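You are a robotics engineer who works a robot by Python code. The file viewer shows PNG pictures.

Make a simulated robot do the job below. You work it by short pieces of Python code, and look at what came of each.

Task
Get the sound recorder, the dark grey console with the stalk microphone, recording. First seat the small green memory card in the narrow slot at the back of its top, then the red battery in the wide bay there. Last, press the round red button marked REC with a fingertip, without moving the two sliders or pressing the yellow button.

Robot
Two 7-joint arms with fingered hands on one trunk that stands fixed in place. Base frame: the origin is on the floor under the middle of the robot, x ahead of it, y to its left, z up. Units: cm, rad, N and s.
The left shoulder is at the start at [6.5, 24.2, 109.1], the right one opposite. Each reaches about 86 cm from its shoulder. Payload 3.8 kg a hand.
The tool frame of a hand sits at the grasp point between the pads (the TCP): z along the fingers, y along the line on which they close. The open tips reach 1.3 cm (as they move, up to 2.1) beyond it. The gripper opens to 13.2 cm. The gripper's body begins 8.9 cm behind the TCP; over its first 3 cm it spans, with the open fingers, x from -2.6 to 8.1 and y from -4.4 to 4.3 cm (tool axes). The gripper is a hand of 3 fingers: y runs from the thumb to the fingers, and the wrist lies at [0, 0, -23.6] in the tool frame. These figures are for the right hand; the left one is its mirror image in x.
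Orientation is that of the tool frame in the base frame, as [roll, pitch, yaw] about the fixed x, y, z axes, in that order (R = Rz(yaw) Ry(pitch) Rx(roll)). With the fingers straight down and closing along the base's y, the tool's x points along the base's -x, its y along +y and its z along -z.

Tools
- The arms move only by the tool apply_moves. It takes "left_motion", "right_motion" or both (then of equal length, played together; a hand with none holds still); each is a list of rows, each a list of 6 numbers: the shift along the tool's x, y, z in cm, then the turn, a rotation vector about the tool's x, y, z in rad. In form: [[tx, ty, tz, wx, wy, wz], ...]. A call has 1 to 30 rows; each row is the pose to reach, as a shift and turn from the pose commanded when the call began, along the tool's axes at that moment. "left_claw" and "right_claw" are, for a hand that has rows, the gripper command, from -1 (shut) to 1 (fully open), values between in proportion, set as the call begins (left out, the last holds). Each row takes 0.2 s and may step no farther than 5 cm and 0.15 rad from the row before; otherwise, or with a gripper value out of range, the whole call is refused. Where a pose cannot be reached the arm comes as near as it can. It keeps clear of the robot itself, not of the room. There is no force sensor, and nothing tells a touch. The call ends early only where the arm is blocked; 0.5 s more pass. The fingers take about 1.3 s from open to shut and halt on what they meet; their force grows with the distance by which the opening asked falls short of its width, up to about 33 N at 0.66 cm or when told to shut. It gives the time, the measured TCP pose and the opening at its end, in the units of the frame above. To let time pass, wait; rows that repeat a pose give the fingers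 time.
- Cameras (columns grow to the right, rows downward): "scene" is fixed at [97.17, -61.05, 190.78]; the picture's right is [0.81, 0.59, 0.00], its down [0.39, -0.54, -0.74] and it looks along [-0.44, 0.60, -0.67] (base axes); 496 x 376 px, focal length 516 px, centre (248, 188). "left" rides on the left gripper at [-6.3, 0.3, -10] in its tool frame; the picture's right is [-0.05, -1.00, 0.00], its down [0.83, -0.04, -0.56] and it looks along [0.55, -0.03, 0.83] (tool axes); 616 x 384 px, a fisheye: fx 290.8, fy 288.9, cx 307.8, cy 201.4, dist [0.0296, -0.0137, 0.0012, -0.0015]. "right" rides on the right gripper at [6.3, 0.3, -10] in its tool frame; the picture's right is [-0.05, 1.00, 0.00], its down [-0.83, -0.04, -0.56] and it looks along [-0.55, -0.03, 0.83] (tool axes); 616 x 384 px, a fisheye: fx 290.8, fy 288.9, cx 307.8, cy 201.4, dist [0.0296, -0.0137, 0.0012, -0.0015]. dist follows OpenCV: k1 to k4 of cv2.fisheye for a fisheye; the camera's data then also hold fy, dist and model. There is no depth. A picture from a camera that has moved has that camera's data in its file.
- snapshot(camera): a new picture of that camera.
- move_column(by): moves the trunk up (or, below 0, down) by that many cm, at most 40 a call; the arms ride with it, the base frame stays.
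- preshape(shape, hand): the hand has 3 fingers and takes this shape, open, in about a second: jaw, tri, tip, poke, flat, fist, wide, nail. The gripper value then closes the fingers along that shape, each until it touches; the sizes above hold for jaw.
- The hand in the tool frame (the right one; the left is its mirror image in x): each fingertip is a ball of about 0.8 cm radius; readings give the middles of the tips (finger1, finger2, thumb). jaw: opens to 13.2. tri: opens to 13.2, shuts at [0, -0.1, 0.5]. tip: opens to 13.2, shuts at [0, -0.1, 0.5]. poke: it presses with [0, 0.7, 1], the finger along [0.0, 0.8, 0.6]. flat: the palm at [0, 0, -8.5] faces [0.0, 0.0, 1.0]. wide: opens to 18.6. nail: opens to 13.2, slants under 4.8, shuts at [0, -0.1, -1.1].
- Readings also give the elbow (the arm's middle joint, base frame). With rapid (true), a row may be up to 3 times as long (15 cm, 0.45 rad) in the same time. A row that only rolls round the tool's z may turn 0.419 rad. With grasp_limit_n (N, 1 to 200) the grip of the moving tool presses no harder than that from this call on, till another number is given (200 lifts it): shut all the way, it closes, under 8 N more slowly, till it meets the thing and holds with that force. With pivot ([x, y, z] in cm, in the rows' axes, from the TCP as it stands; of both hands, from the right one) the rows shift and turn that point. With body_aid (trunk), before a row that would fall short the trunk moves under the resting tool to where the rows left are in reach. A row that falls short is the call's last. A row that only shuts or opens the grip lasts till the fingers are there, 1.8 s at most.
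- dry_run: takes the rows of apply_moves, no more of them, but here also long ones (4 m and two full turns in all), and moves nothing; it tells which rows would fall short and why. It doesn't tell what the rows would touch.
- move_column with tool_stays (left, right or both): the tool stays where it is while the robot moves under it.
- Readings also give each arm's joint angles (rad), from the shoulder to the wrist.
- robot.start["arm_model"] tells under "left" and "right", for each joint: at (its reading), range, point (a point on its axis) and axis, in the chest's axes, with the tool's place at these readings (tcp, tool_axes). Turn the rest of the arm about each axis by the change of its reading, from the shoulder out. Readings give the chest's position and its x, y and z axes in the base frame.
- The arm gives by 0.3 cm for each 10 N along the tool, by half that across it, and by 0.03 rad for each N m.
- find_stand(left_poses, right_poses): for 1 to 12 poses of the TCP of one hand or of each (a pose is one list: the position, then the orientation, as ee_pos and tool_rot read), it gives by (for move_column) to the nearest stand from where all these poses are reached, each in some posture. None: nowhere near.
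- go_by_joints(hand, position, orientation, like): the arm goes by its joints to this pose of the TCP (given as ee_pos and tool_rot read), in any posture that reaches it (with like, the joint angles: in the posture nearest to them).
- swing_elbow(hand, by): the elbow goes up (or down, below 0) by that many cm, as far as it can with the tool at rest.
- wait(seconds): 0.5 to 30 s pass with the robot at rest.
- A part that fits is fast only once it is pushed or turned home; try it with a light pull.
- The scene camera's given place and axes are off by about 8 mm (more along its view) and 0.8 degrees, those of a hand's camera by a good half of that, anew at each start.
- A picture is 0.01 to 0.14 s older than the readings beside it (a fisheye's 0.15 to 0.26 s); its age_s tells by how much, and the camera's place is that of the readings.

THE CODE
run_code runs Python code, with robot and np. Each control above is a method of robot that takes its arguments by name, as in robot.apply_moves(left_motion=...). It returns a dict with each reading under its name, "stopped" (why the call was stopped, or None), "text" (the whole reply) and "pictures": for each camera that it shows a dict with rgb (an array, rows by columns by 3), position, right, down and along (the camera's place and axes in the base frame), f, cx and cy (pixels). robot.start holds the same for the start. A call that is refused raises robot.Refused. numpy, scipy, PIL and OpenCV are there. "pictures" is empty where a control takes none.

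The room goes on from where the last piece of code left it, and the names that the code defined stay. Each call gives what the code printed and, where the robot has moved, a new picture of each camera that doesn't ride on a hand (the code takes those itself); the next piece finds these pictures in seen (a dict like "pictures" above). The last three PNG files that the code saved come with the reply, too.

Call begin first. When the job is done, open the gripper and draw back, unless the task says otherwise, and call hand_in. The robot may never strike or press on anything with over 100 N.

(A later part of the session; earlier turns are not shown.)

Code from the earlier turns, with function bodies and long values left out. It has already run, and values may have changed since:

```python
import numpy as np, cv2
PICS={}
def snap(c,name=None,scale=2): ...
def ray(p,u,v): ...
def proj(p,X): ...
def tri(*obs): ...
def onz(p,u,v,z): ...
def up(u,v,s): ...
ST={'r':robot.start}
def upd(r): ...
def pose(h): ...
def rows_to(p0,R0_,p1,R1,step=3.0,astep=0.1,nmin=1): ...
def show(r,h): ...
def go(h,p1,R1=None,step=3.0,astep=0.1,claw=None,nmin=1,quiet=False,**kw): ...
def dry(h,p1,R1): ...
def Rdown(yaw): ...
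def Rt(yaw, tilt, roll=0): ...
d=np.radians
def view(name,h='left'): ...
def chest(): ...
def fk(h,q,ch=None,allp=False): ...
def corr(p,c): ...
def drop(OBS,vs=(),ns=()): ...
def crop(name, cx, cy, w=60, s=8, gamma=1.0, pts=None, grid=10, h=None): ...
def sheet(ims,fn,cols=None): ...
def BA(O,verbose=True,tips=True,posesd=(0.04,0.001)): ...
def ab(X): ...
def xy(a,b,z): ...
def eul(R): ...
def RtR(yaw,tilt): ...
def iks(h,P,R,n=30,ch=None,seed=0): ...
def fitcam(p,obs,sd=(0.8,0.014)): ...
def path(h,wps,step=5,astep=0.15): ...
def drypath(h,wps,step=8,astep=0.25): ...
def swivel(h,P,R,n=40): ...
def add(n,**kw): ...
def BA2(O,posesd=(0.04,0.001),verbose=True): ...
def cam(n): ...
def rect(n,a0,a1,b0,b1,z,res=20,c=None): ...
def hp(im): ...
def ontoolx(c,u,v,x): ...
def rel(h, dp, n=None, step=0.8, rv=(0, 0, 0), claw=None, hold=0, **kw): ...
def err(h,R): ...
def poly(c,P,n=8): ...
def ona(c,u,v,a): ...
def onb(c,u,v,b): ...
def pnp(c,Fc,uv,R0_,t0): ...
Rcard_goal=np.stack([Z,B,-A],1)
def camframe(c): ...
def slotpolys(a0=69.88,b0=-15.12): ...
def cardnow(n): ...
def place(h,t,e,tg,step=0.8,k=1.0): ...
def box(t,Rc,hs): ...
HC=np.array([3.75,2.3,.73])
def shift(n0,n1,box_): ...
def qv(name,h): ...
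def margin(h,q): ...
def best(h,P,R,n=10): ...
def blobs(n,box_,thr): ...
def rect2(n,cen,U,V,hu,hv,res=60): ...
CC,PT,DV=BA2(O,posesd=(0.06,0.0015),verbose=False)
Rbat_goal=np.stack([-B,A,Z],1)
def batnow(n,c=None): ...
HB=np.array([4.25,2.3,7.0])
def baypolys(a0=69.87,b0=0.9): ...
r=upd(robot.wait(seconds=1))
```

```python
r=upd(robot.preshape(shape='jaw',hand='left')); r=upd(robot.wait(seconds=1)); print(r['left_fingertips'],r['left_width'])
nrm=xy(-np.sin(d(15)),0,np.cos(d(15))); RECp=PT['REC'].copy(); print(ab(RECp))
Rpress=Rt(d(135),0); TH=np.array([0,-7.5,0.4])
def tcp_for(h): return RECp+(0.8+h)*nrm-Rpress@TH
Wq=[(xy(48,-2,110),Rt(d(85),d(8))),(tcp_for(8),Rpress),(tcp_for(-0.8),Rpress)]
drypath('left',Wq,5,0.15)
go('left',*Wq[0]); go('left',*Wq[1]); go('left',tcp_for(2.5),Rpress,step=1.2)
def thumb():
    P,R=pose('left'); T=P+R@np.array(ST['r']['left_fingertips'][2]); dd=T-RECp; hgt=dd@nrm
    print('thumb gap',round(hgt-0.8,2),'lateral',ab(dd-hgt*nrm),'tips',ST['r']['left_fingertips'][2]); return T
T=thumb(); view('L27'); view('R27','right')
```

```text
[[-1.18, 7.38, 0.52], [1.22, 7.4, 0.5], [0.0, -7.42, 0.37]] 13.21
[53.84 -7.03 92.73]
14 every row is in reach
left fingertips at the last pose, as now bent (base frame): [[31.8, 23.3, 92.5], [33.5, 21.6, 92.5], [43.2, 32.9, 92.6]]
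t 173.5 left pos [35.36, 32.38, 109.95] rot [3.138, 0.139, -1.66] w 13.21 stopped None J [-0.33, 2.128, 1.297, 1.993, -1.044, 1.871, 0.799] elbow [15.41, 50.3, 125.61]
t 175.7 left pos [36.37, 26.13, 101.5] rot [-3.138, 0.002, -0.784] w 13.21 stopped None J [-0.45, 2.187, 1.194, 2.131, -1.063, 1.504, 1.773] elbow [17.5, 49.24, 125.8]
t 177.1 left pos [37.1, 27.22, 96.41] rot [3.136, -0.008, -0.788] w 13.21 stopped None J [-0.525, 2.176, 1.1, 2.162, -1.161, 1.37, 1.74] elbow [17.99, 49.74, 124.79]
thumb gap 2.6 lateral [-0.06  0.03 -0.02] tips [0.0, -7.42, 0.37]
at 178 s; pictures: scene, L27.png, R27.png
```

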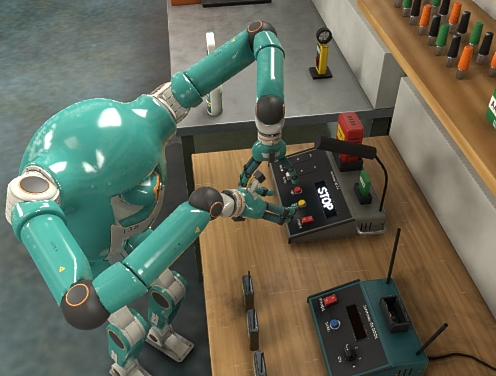

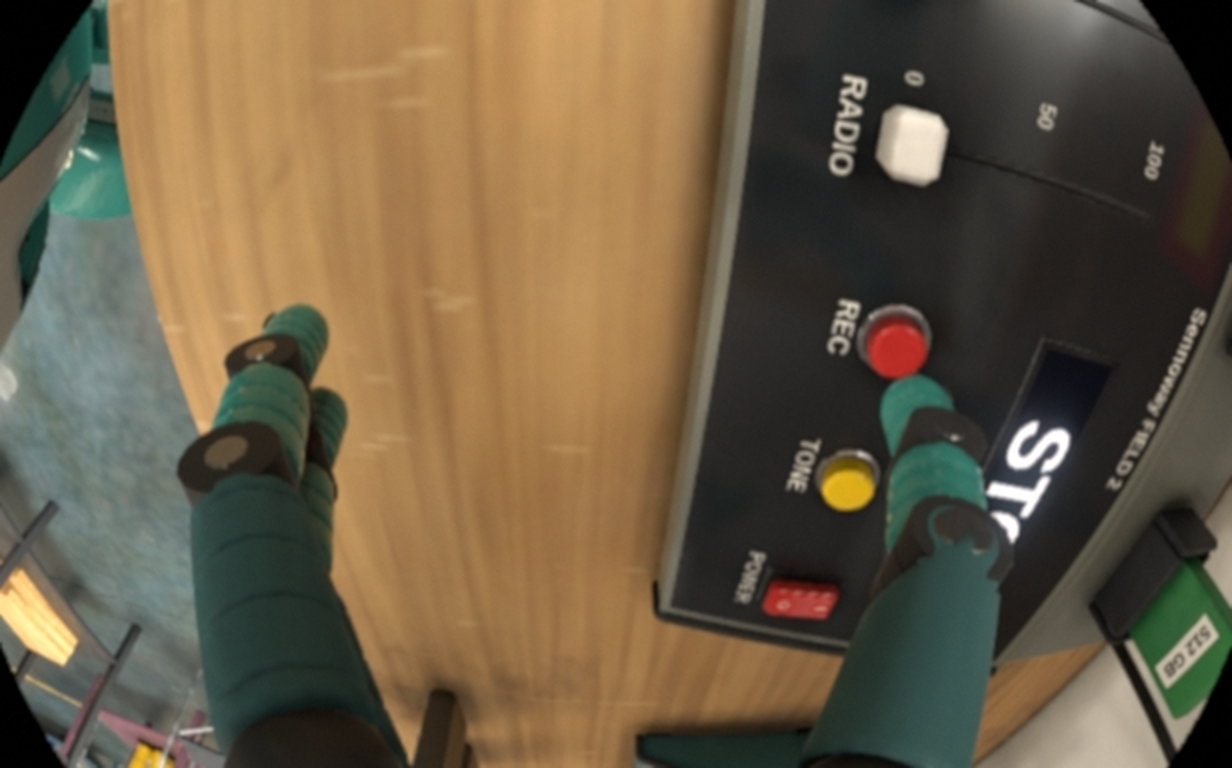

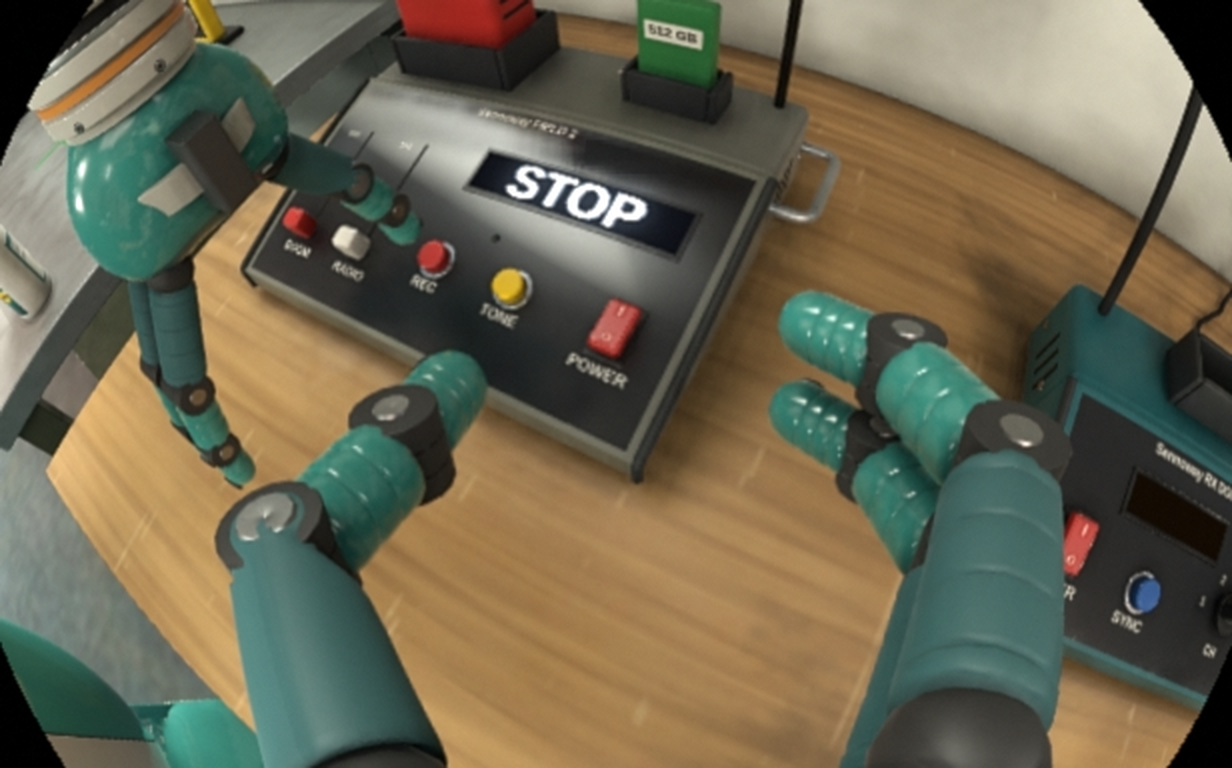

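```python
print(proj(cam('L27'),RECp)*2+.5, ab(onz(cam('L27'),*up(897,350,2),RECp[2])))
def dispdiff():
    p=robot.snapshot(camera='right')['pictures']['right'];PICS['Rt']=p
    a=p['rgb'][78:122,240:345].astype(float);b=PICS['R27']['rgb'][78:122,240:345].astype(float)
    return np.abs(cv2.GaussianBlur(a,(0,0),1.5)-cv2.GaussianBlur(b,(0,0),1.5)).mean()
rel('left',-nrm*2.2,step=0.4); thumb(); print(dispdiff())
for i in range(5):
    rel('left',-nrm*(0.45 if i==0 else 0.2),step=0.12,hold=1); thumb(); dd=dispdiff(); print('  display diff',dd)
    if dd>12: break
view('L28'); view('R28','right')
```

```text
[[895.14 346.09]] [53.94 -7.16 92.73]
t 179.7 abz [46.03 -6.99 94.38] w 13.21 stopped None
thumb gap 0.5 lateral [-0.06  0.02 -0.02] tips [0.0, -7.42, 0.37]
3.2560322782693847
t 180.8 abz [46.11 -6.97 93.83] w 13.21 stopped None
thumb gap -0.01 lateral [-0.1   0.05 -0.03] tips [0.0, -7.42, 0.37]
  display diff 40.217939694027585
at 182 s; pictures: scene, L28.png, R28.png
```

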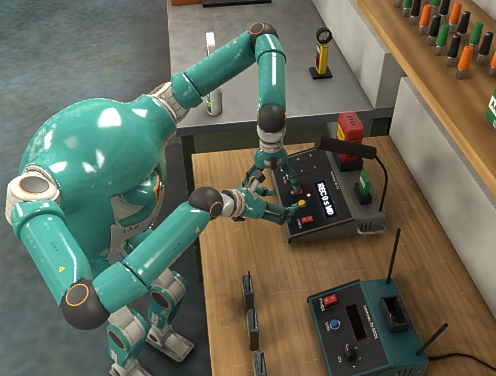

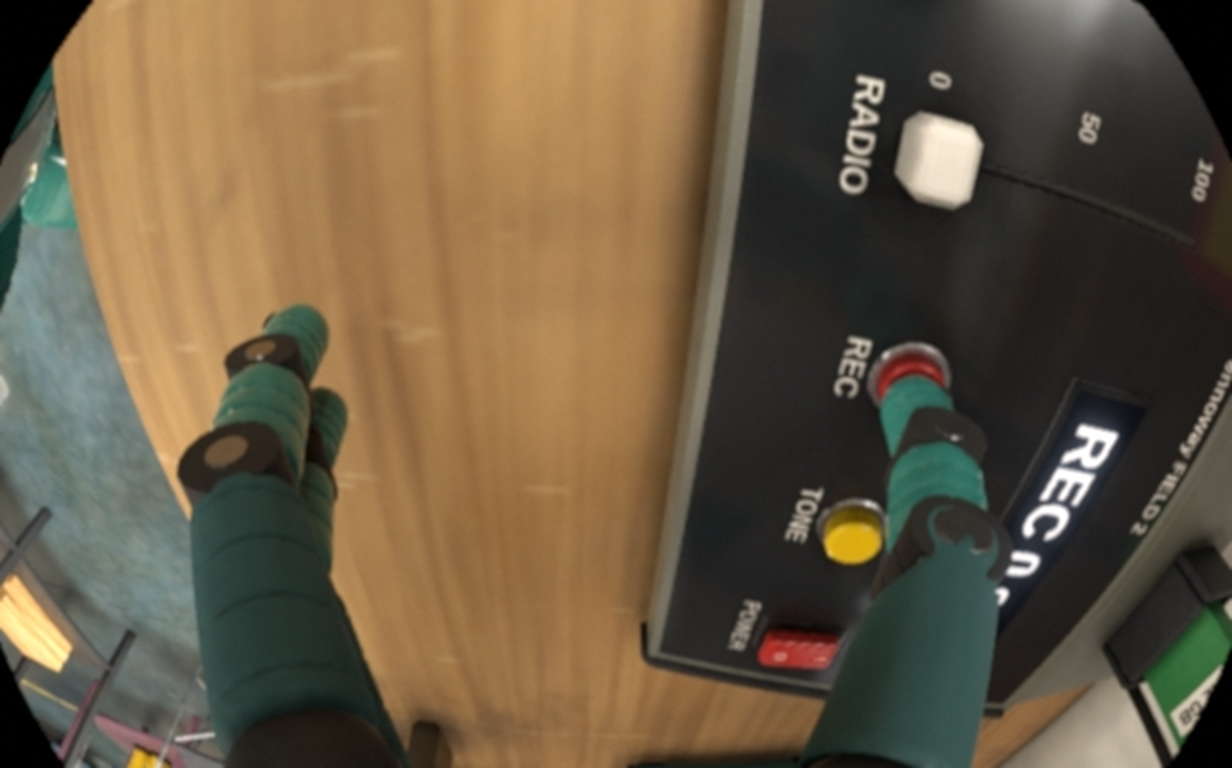

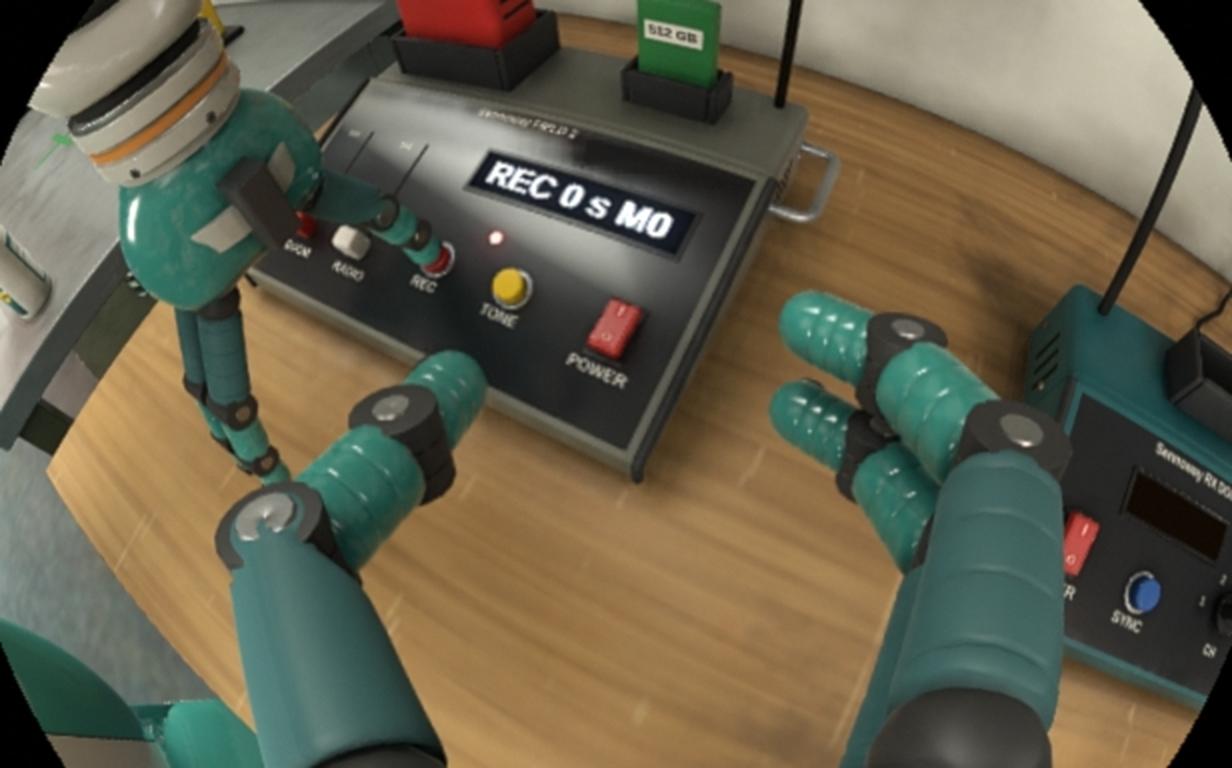

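```python
rel('left',nrm*4,step=0.8)
go('left',xy(44,-5,108),Rt(d(120),d(3)))
go('left',[34,38,117],Rt(d(50),d(25)))
go('right',xy(38,-30,113),RtR(d(65),d(55)),claw=1,grasp_limit_n=200)
upd(robot.wait(seconds=3))
view('R29','right'); view('L29')
PICS['S1']=robot.snapshot(camera='scene')['pictures']['scene']
sheet([crop('S0',320,240,260,3,.8,h=260,grid=0),crop('S1',320,240,260,3,.8,h=260,grid=0)],'a.png')
print('console',shift('S0','S1',(275,150,305,240)),'rear',shift('S0','S1',(352,205,388,236)),'mic',shift('S0','S1',(312,134,335,152)),'sliders',shift('S0','S1',(278,157,296,184)),'TX',shift('S0','S1',(238,300,265,372)),'dock',shift('S0','S1',(305,280,420,370)))
```

```text
t 183.3 abz [45.14 -6.89 97.84] w 13.21 stopped None
t 184.6 left pos [34.73, 27.48, 107.96] rot [-3.138, 0.055, -1.043] w 13.21 stopped None J [-0.302, 2.18, 1.23, 2.046, -0.942, 1.724, 1.494] elbow [16.73, 49.56, 126.74]
t 187.7 left pos [33.78, 37.97, 116.82] rot [-3.141, 0.437, -2.275] w 13.21 stopped None J [0.532, 2.049, 0.696, 2.096, -1.18, 2.011, 0.098] elbow [10.83, 51.71, 125.86]
t 188.9 right pos [48.09, 5.28, 112.75] rot [3.141, -0.959, 1.143] w 13.12 stopped None J [1.859, 1.028, -0.843, 2.053, 1.508, -1.012, 1.983] elbow [35.56, -39.71, 115.72]
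console [ 0.   -0.01  0.9 ] rear [-0.02  0.01  0.98] mic [-0.04 -0.02  1.  ] sliders [-0.02  0.03  1.  ] TX [-0.03 -0.03  0.99] dock [-0.01  0.    1.  ]
at 193 s; pictures: scene, R29.png, L29.png, a.png
```

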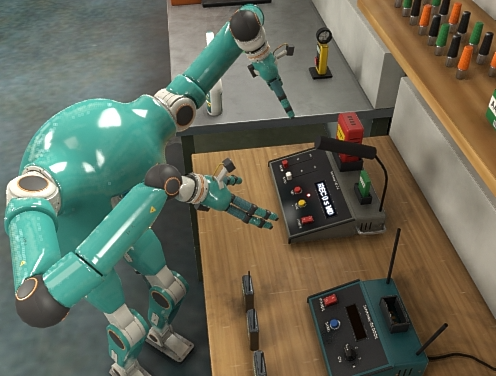

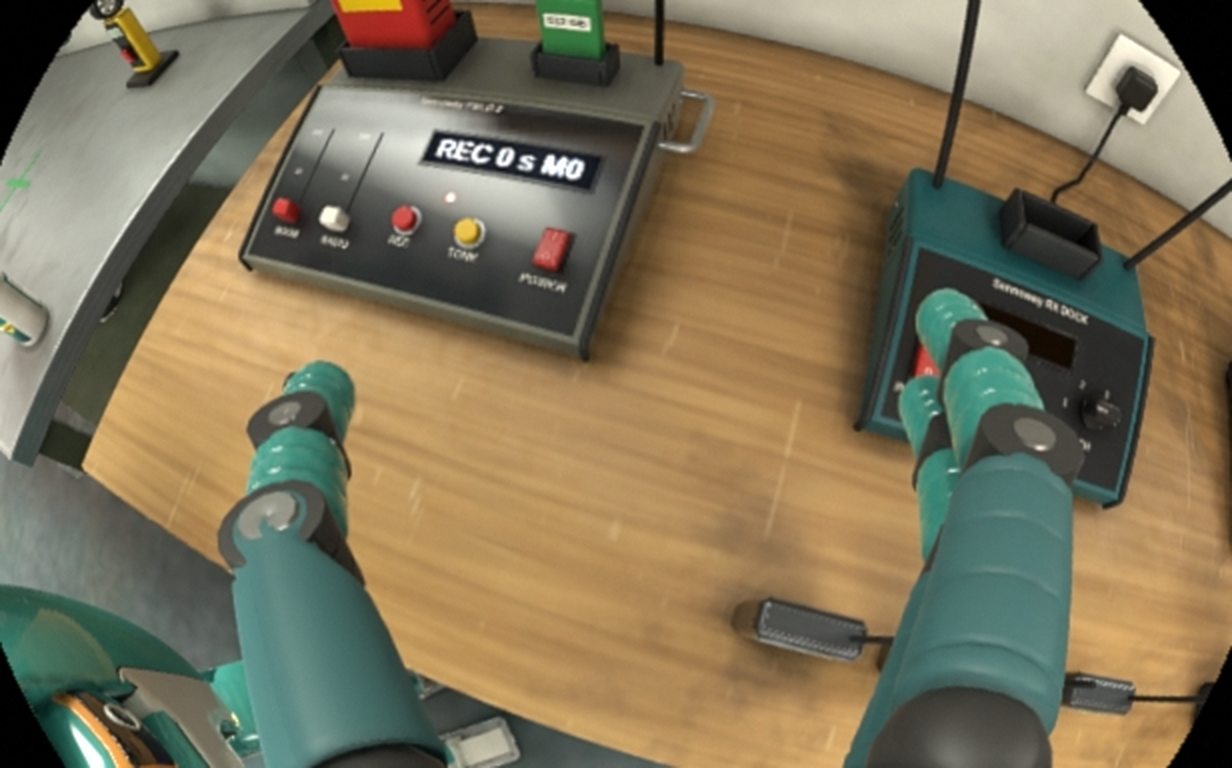

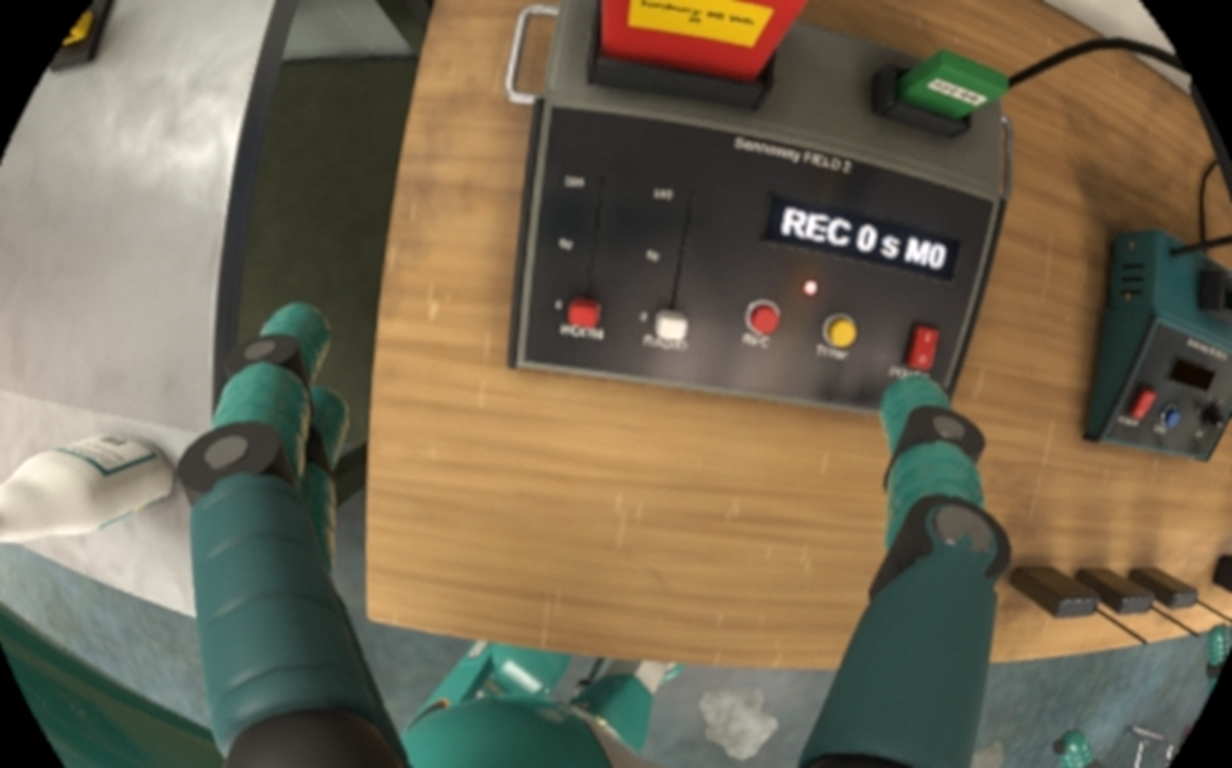

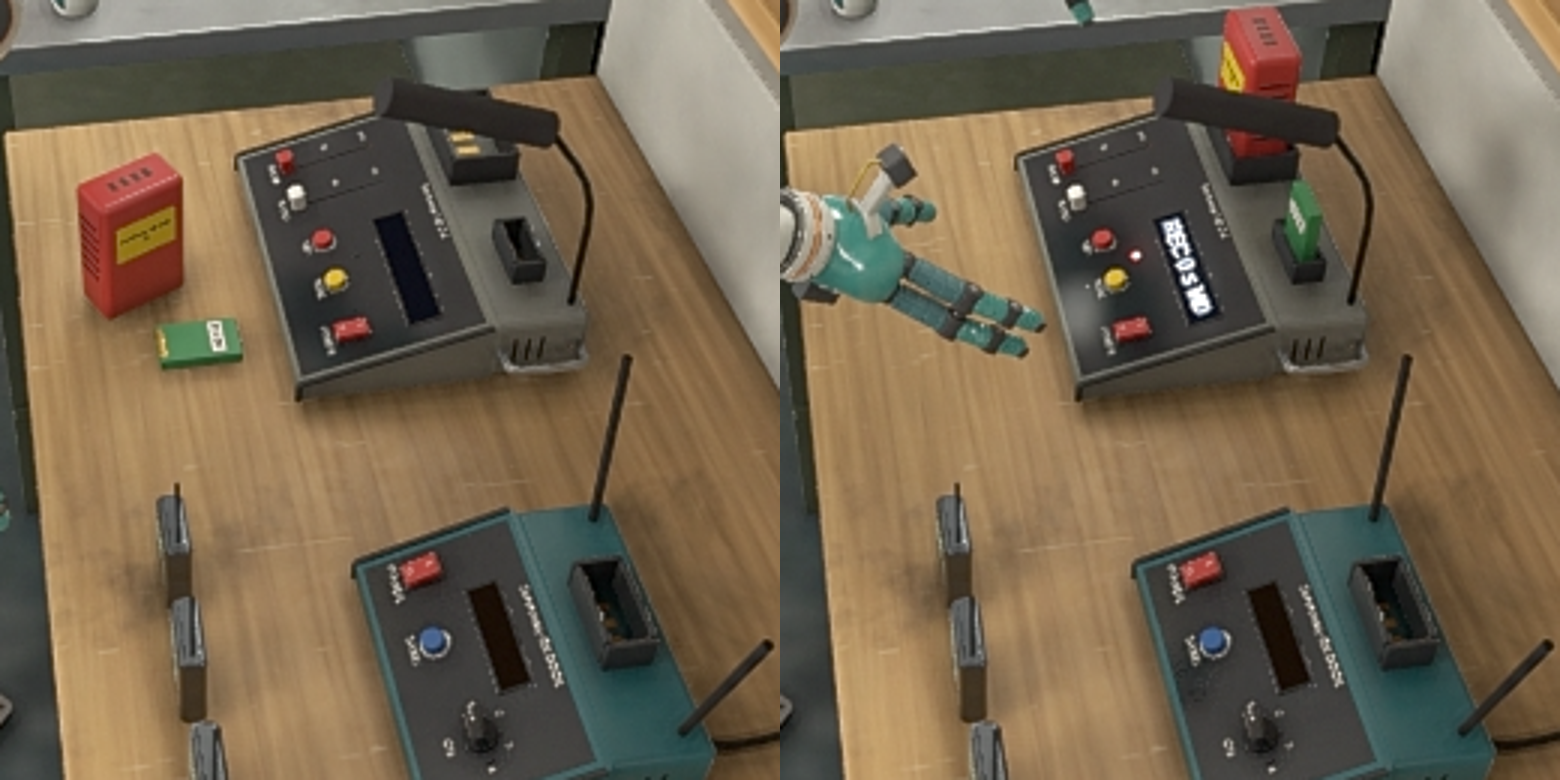

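```python
upd(robot.wait(seconds=15))
view('L30'); view('R30','right')
print(shift('L29','L30',(385,98,478,140)))
cL=cam('L30');cR=cam('R30')
bx=box(xy(69.88,0.9,95.15+7.02),Rbat_goal,HB)+box(xy(69.88,-15.12,95.1+3.75),Rcard_goal,HC)
sheet([crop('L30',400,70,260,4,.7,h=140,grid=0,pts=[poly(cL,p) for p in bx]),crop('S1',355,160,90,8,.7,h=110,grid=0,pts=[poly(cam('S1'),p) for p in bx])],'a.png')
print(ST['r']['left_width'],ST['r']['right_width'])
```

```text
[ 0.01 -0.01  1.  ]
13.21 13.14
at 209 s; pictures: scene, L30.png, R30.png
```

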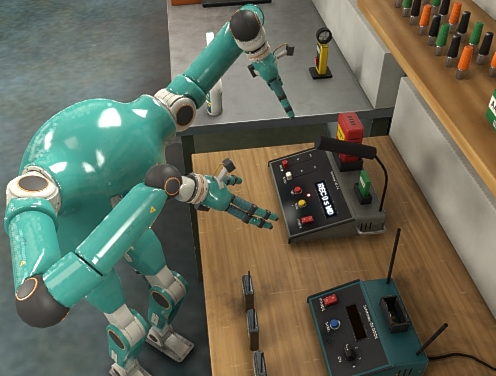

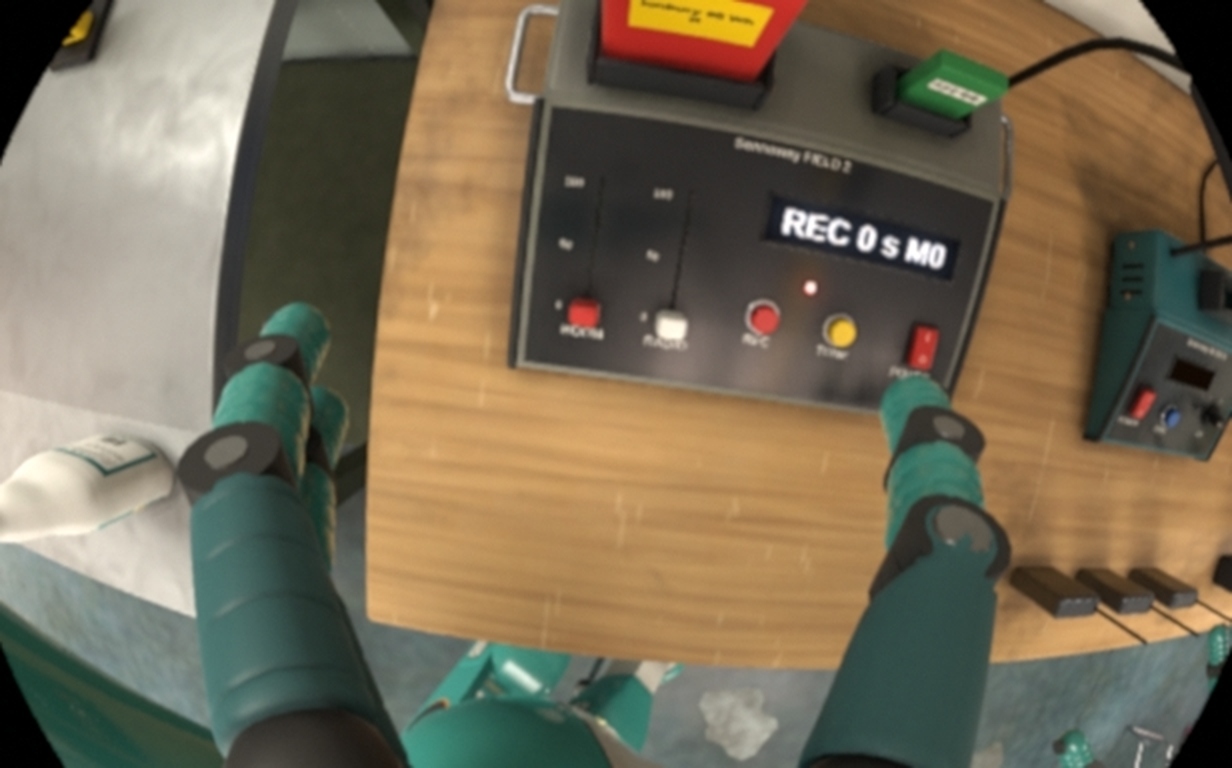

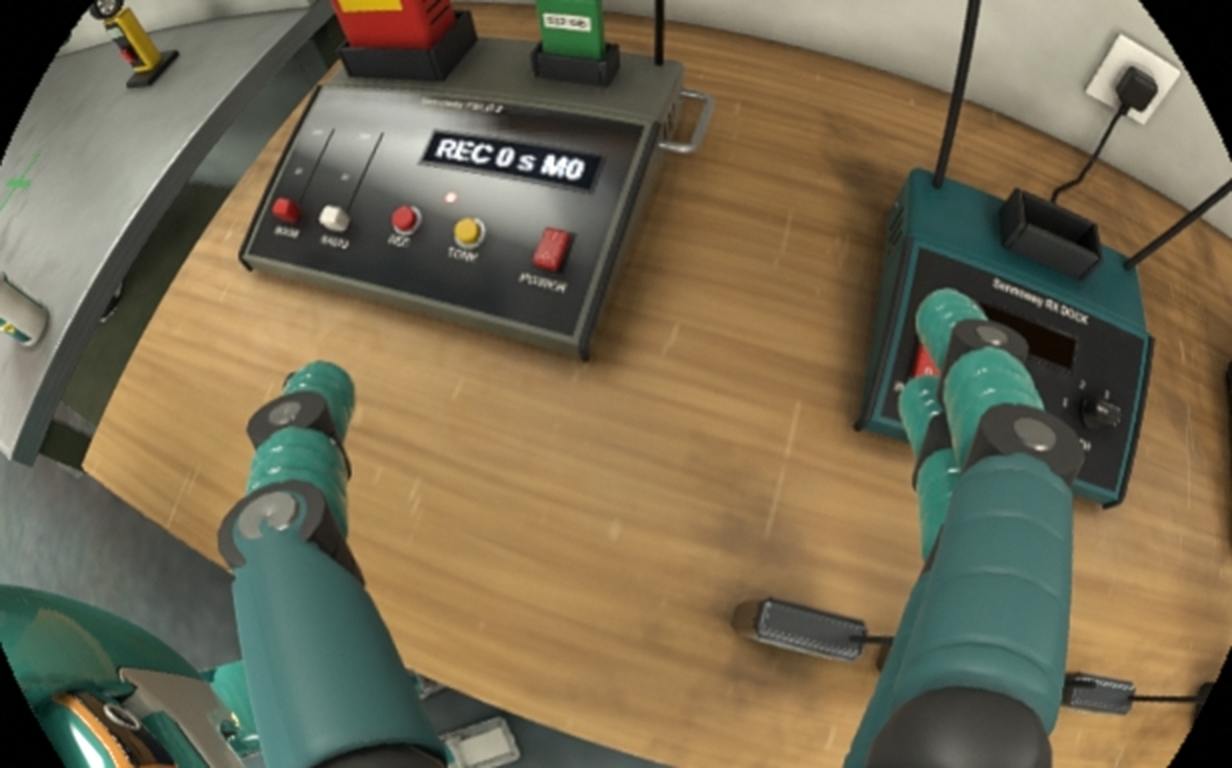

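View /workdir/runs/start0/a.png

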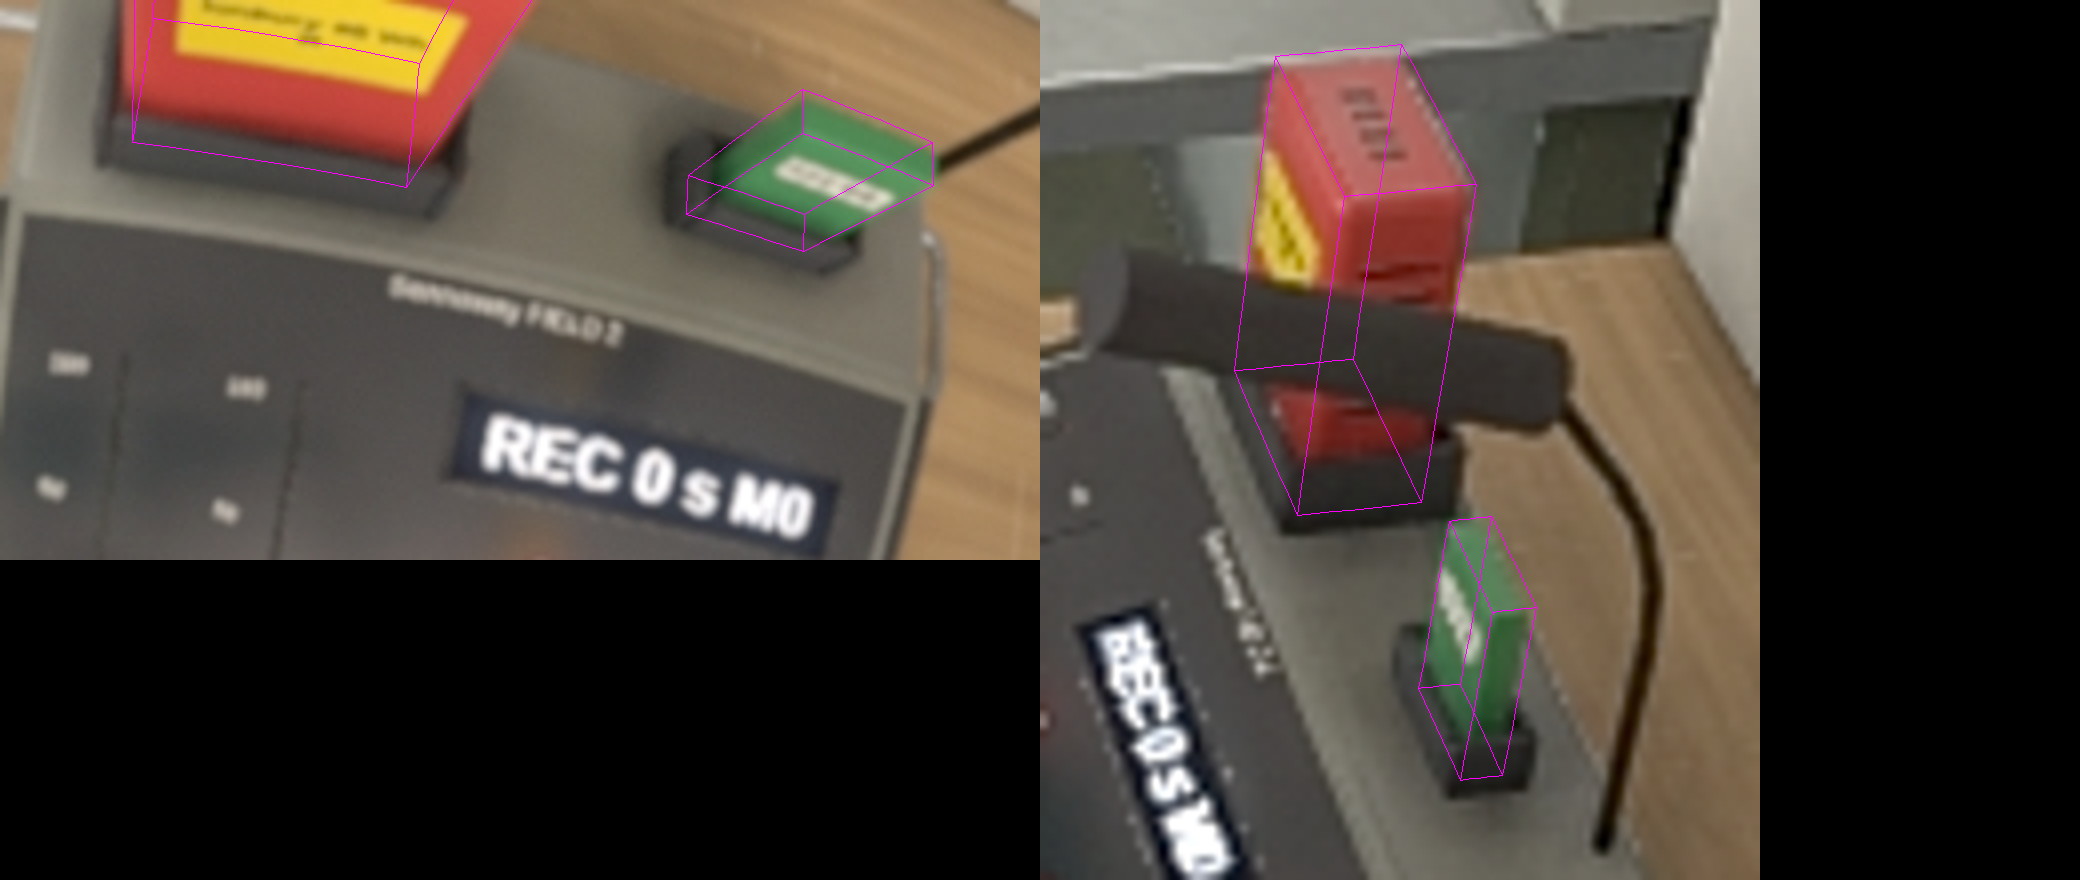

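Request:
hand_in()

```text
Handed in.
```

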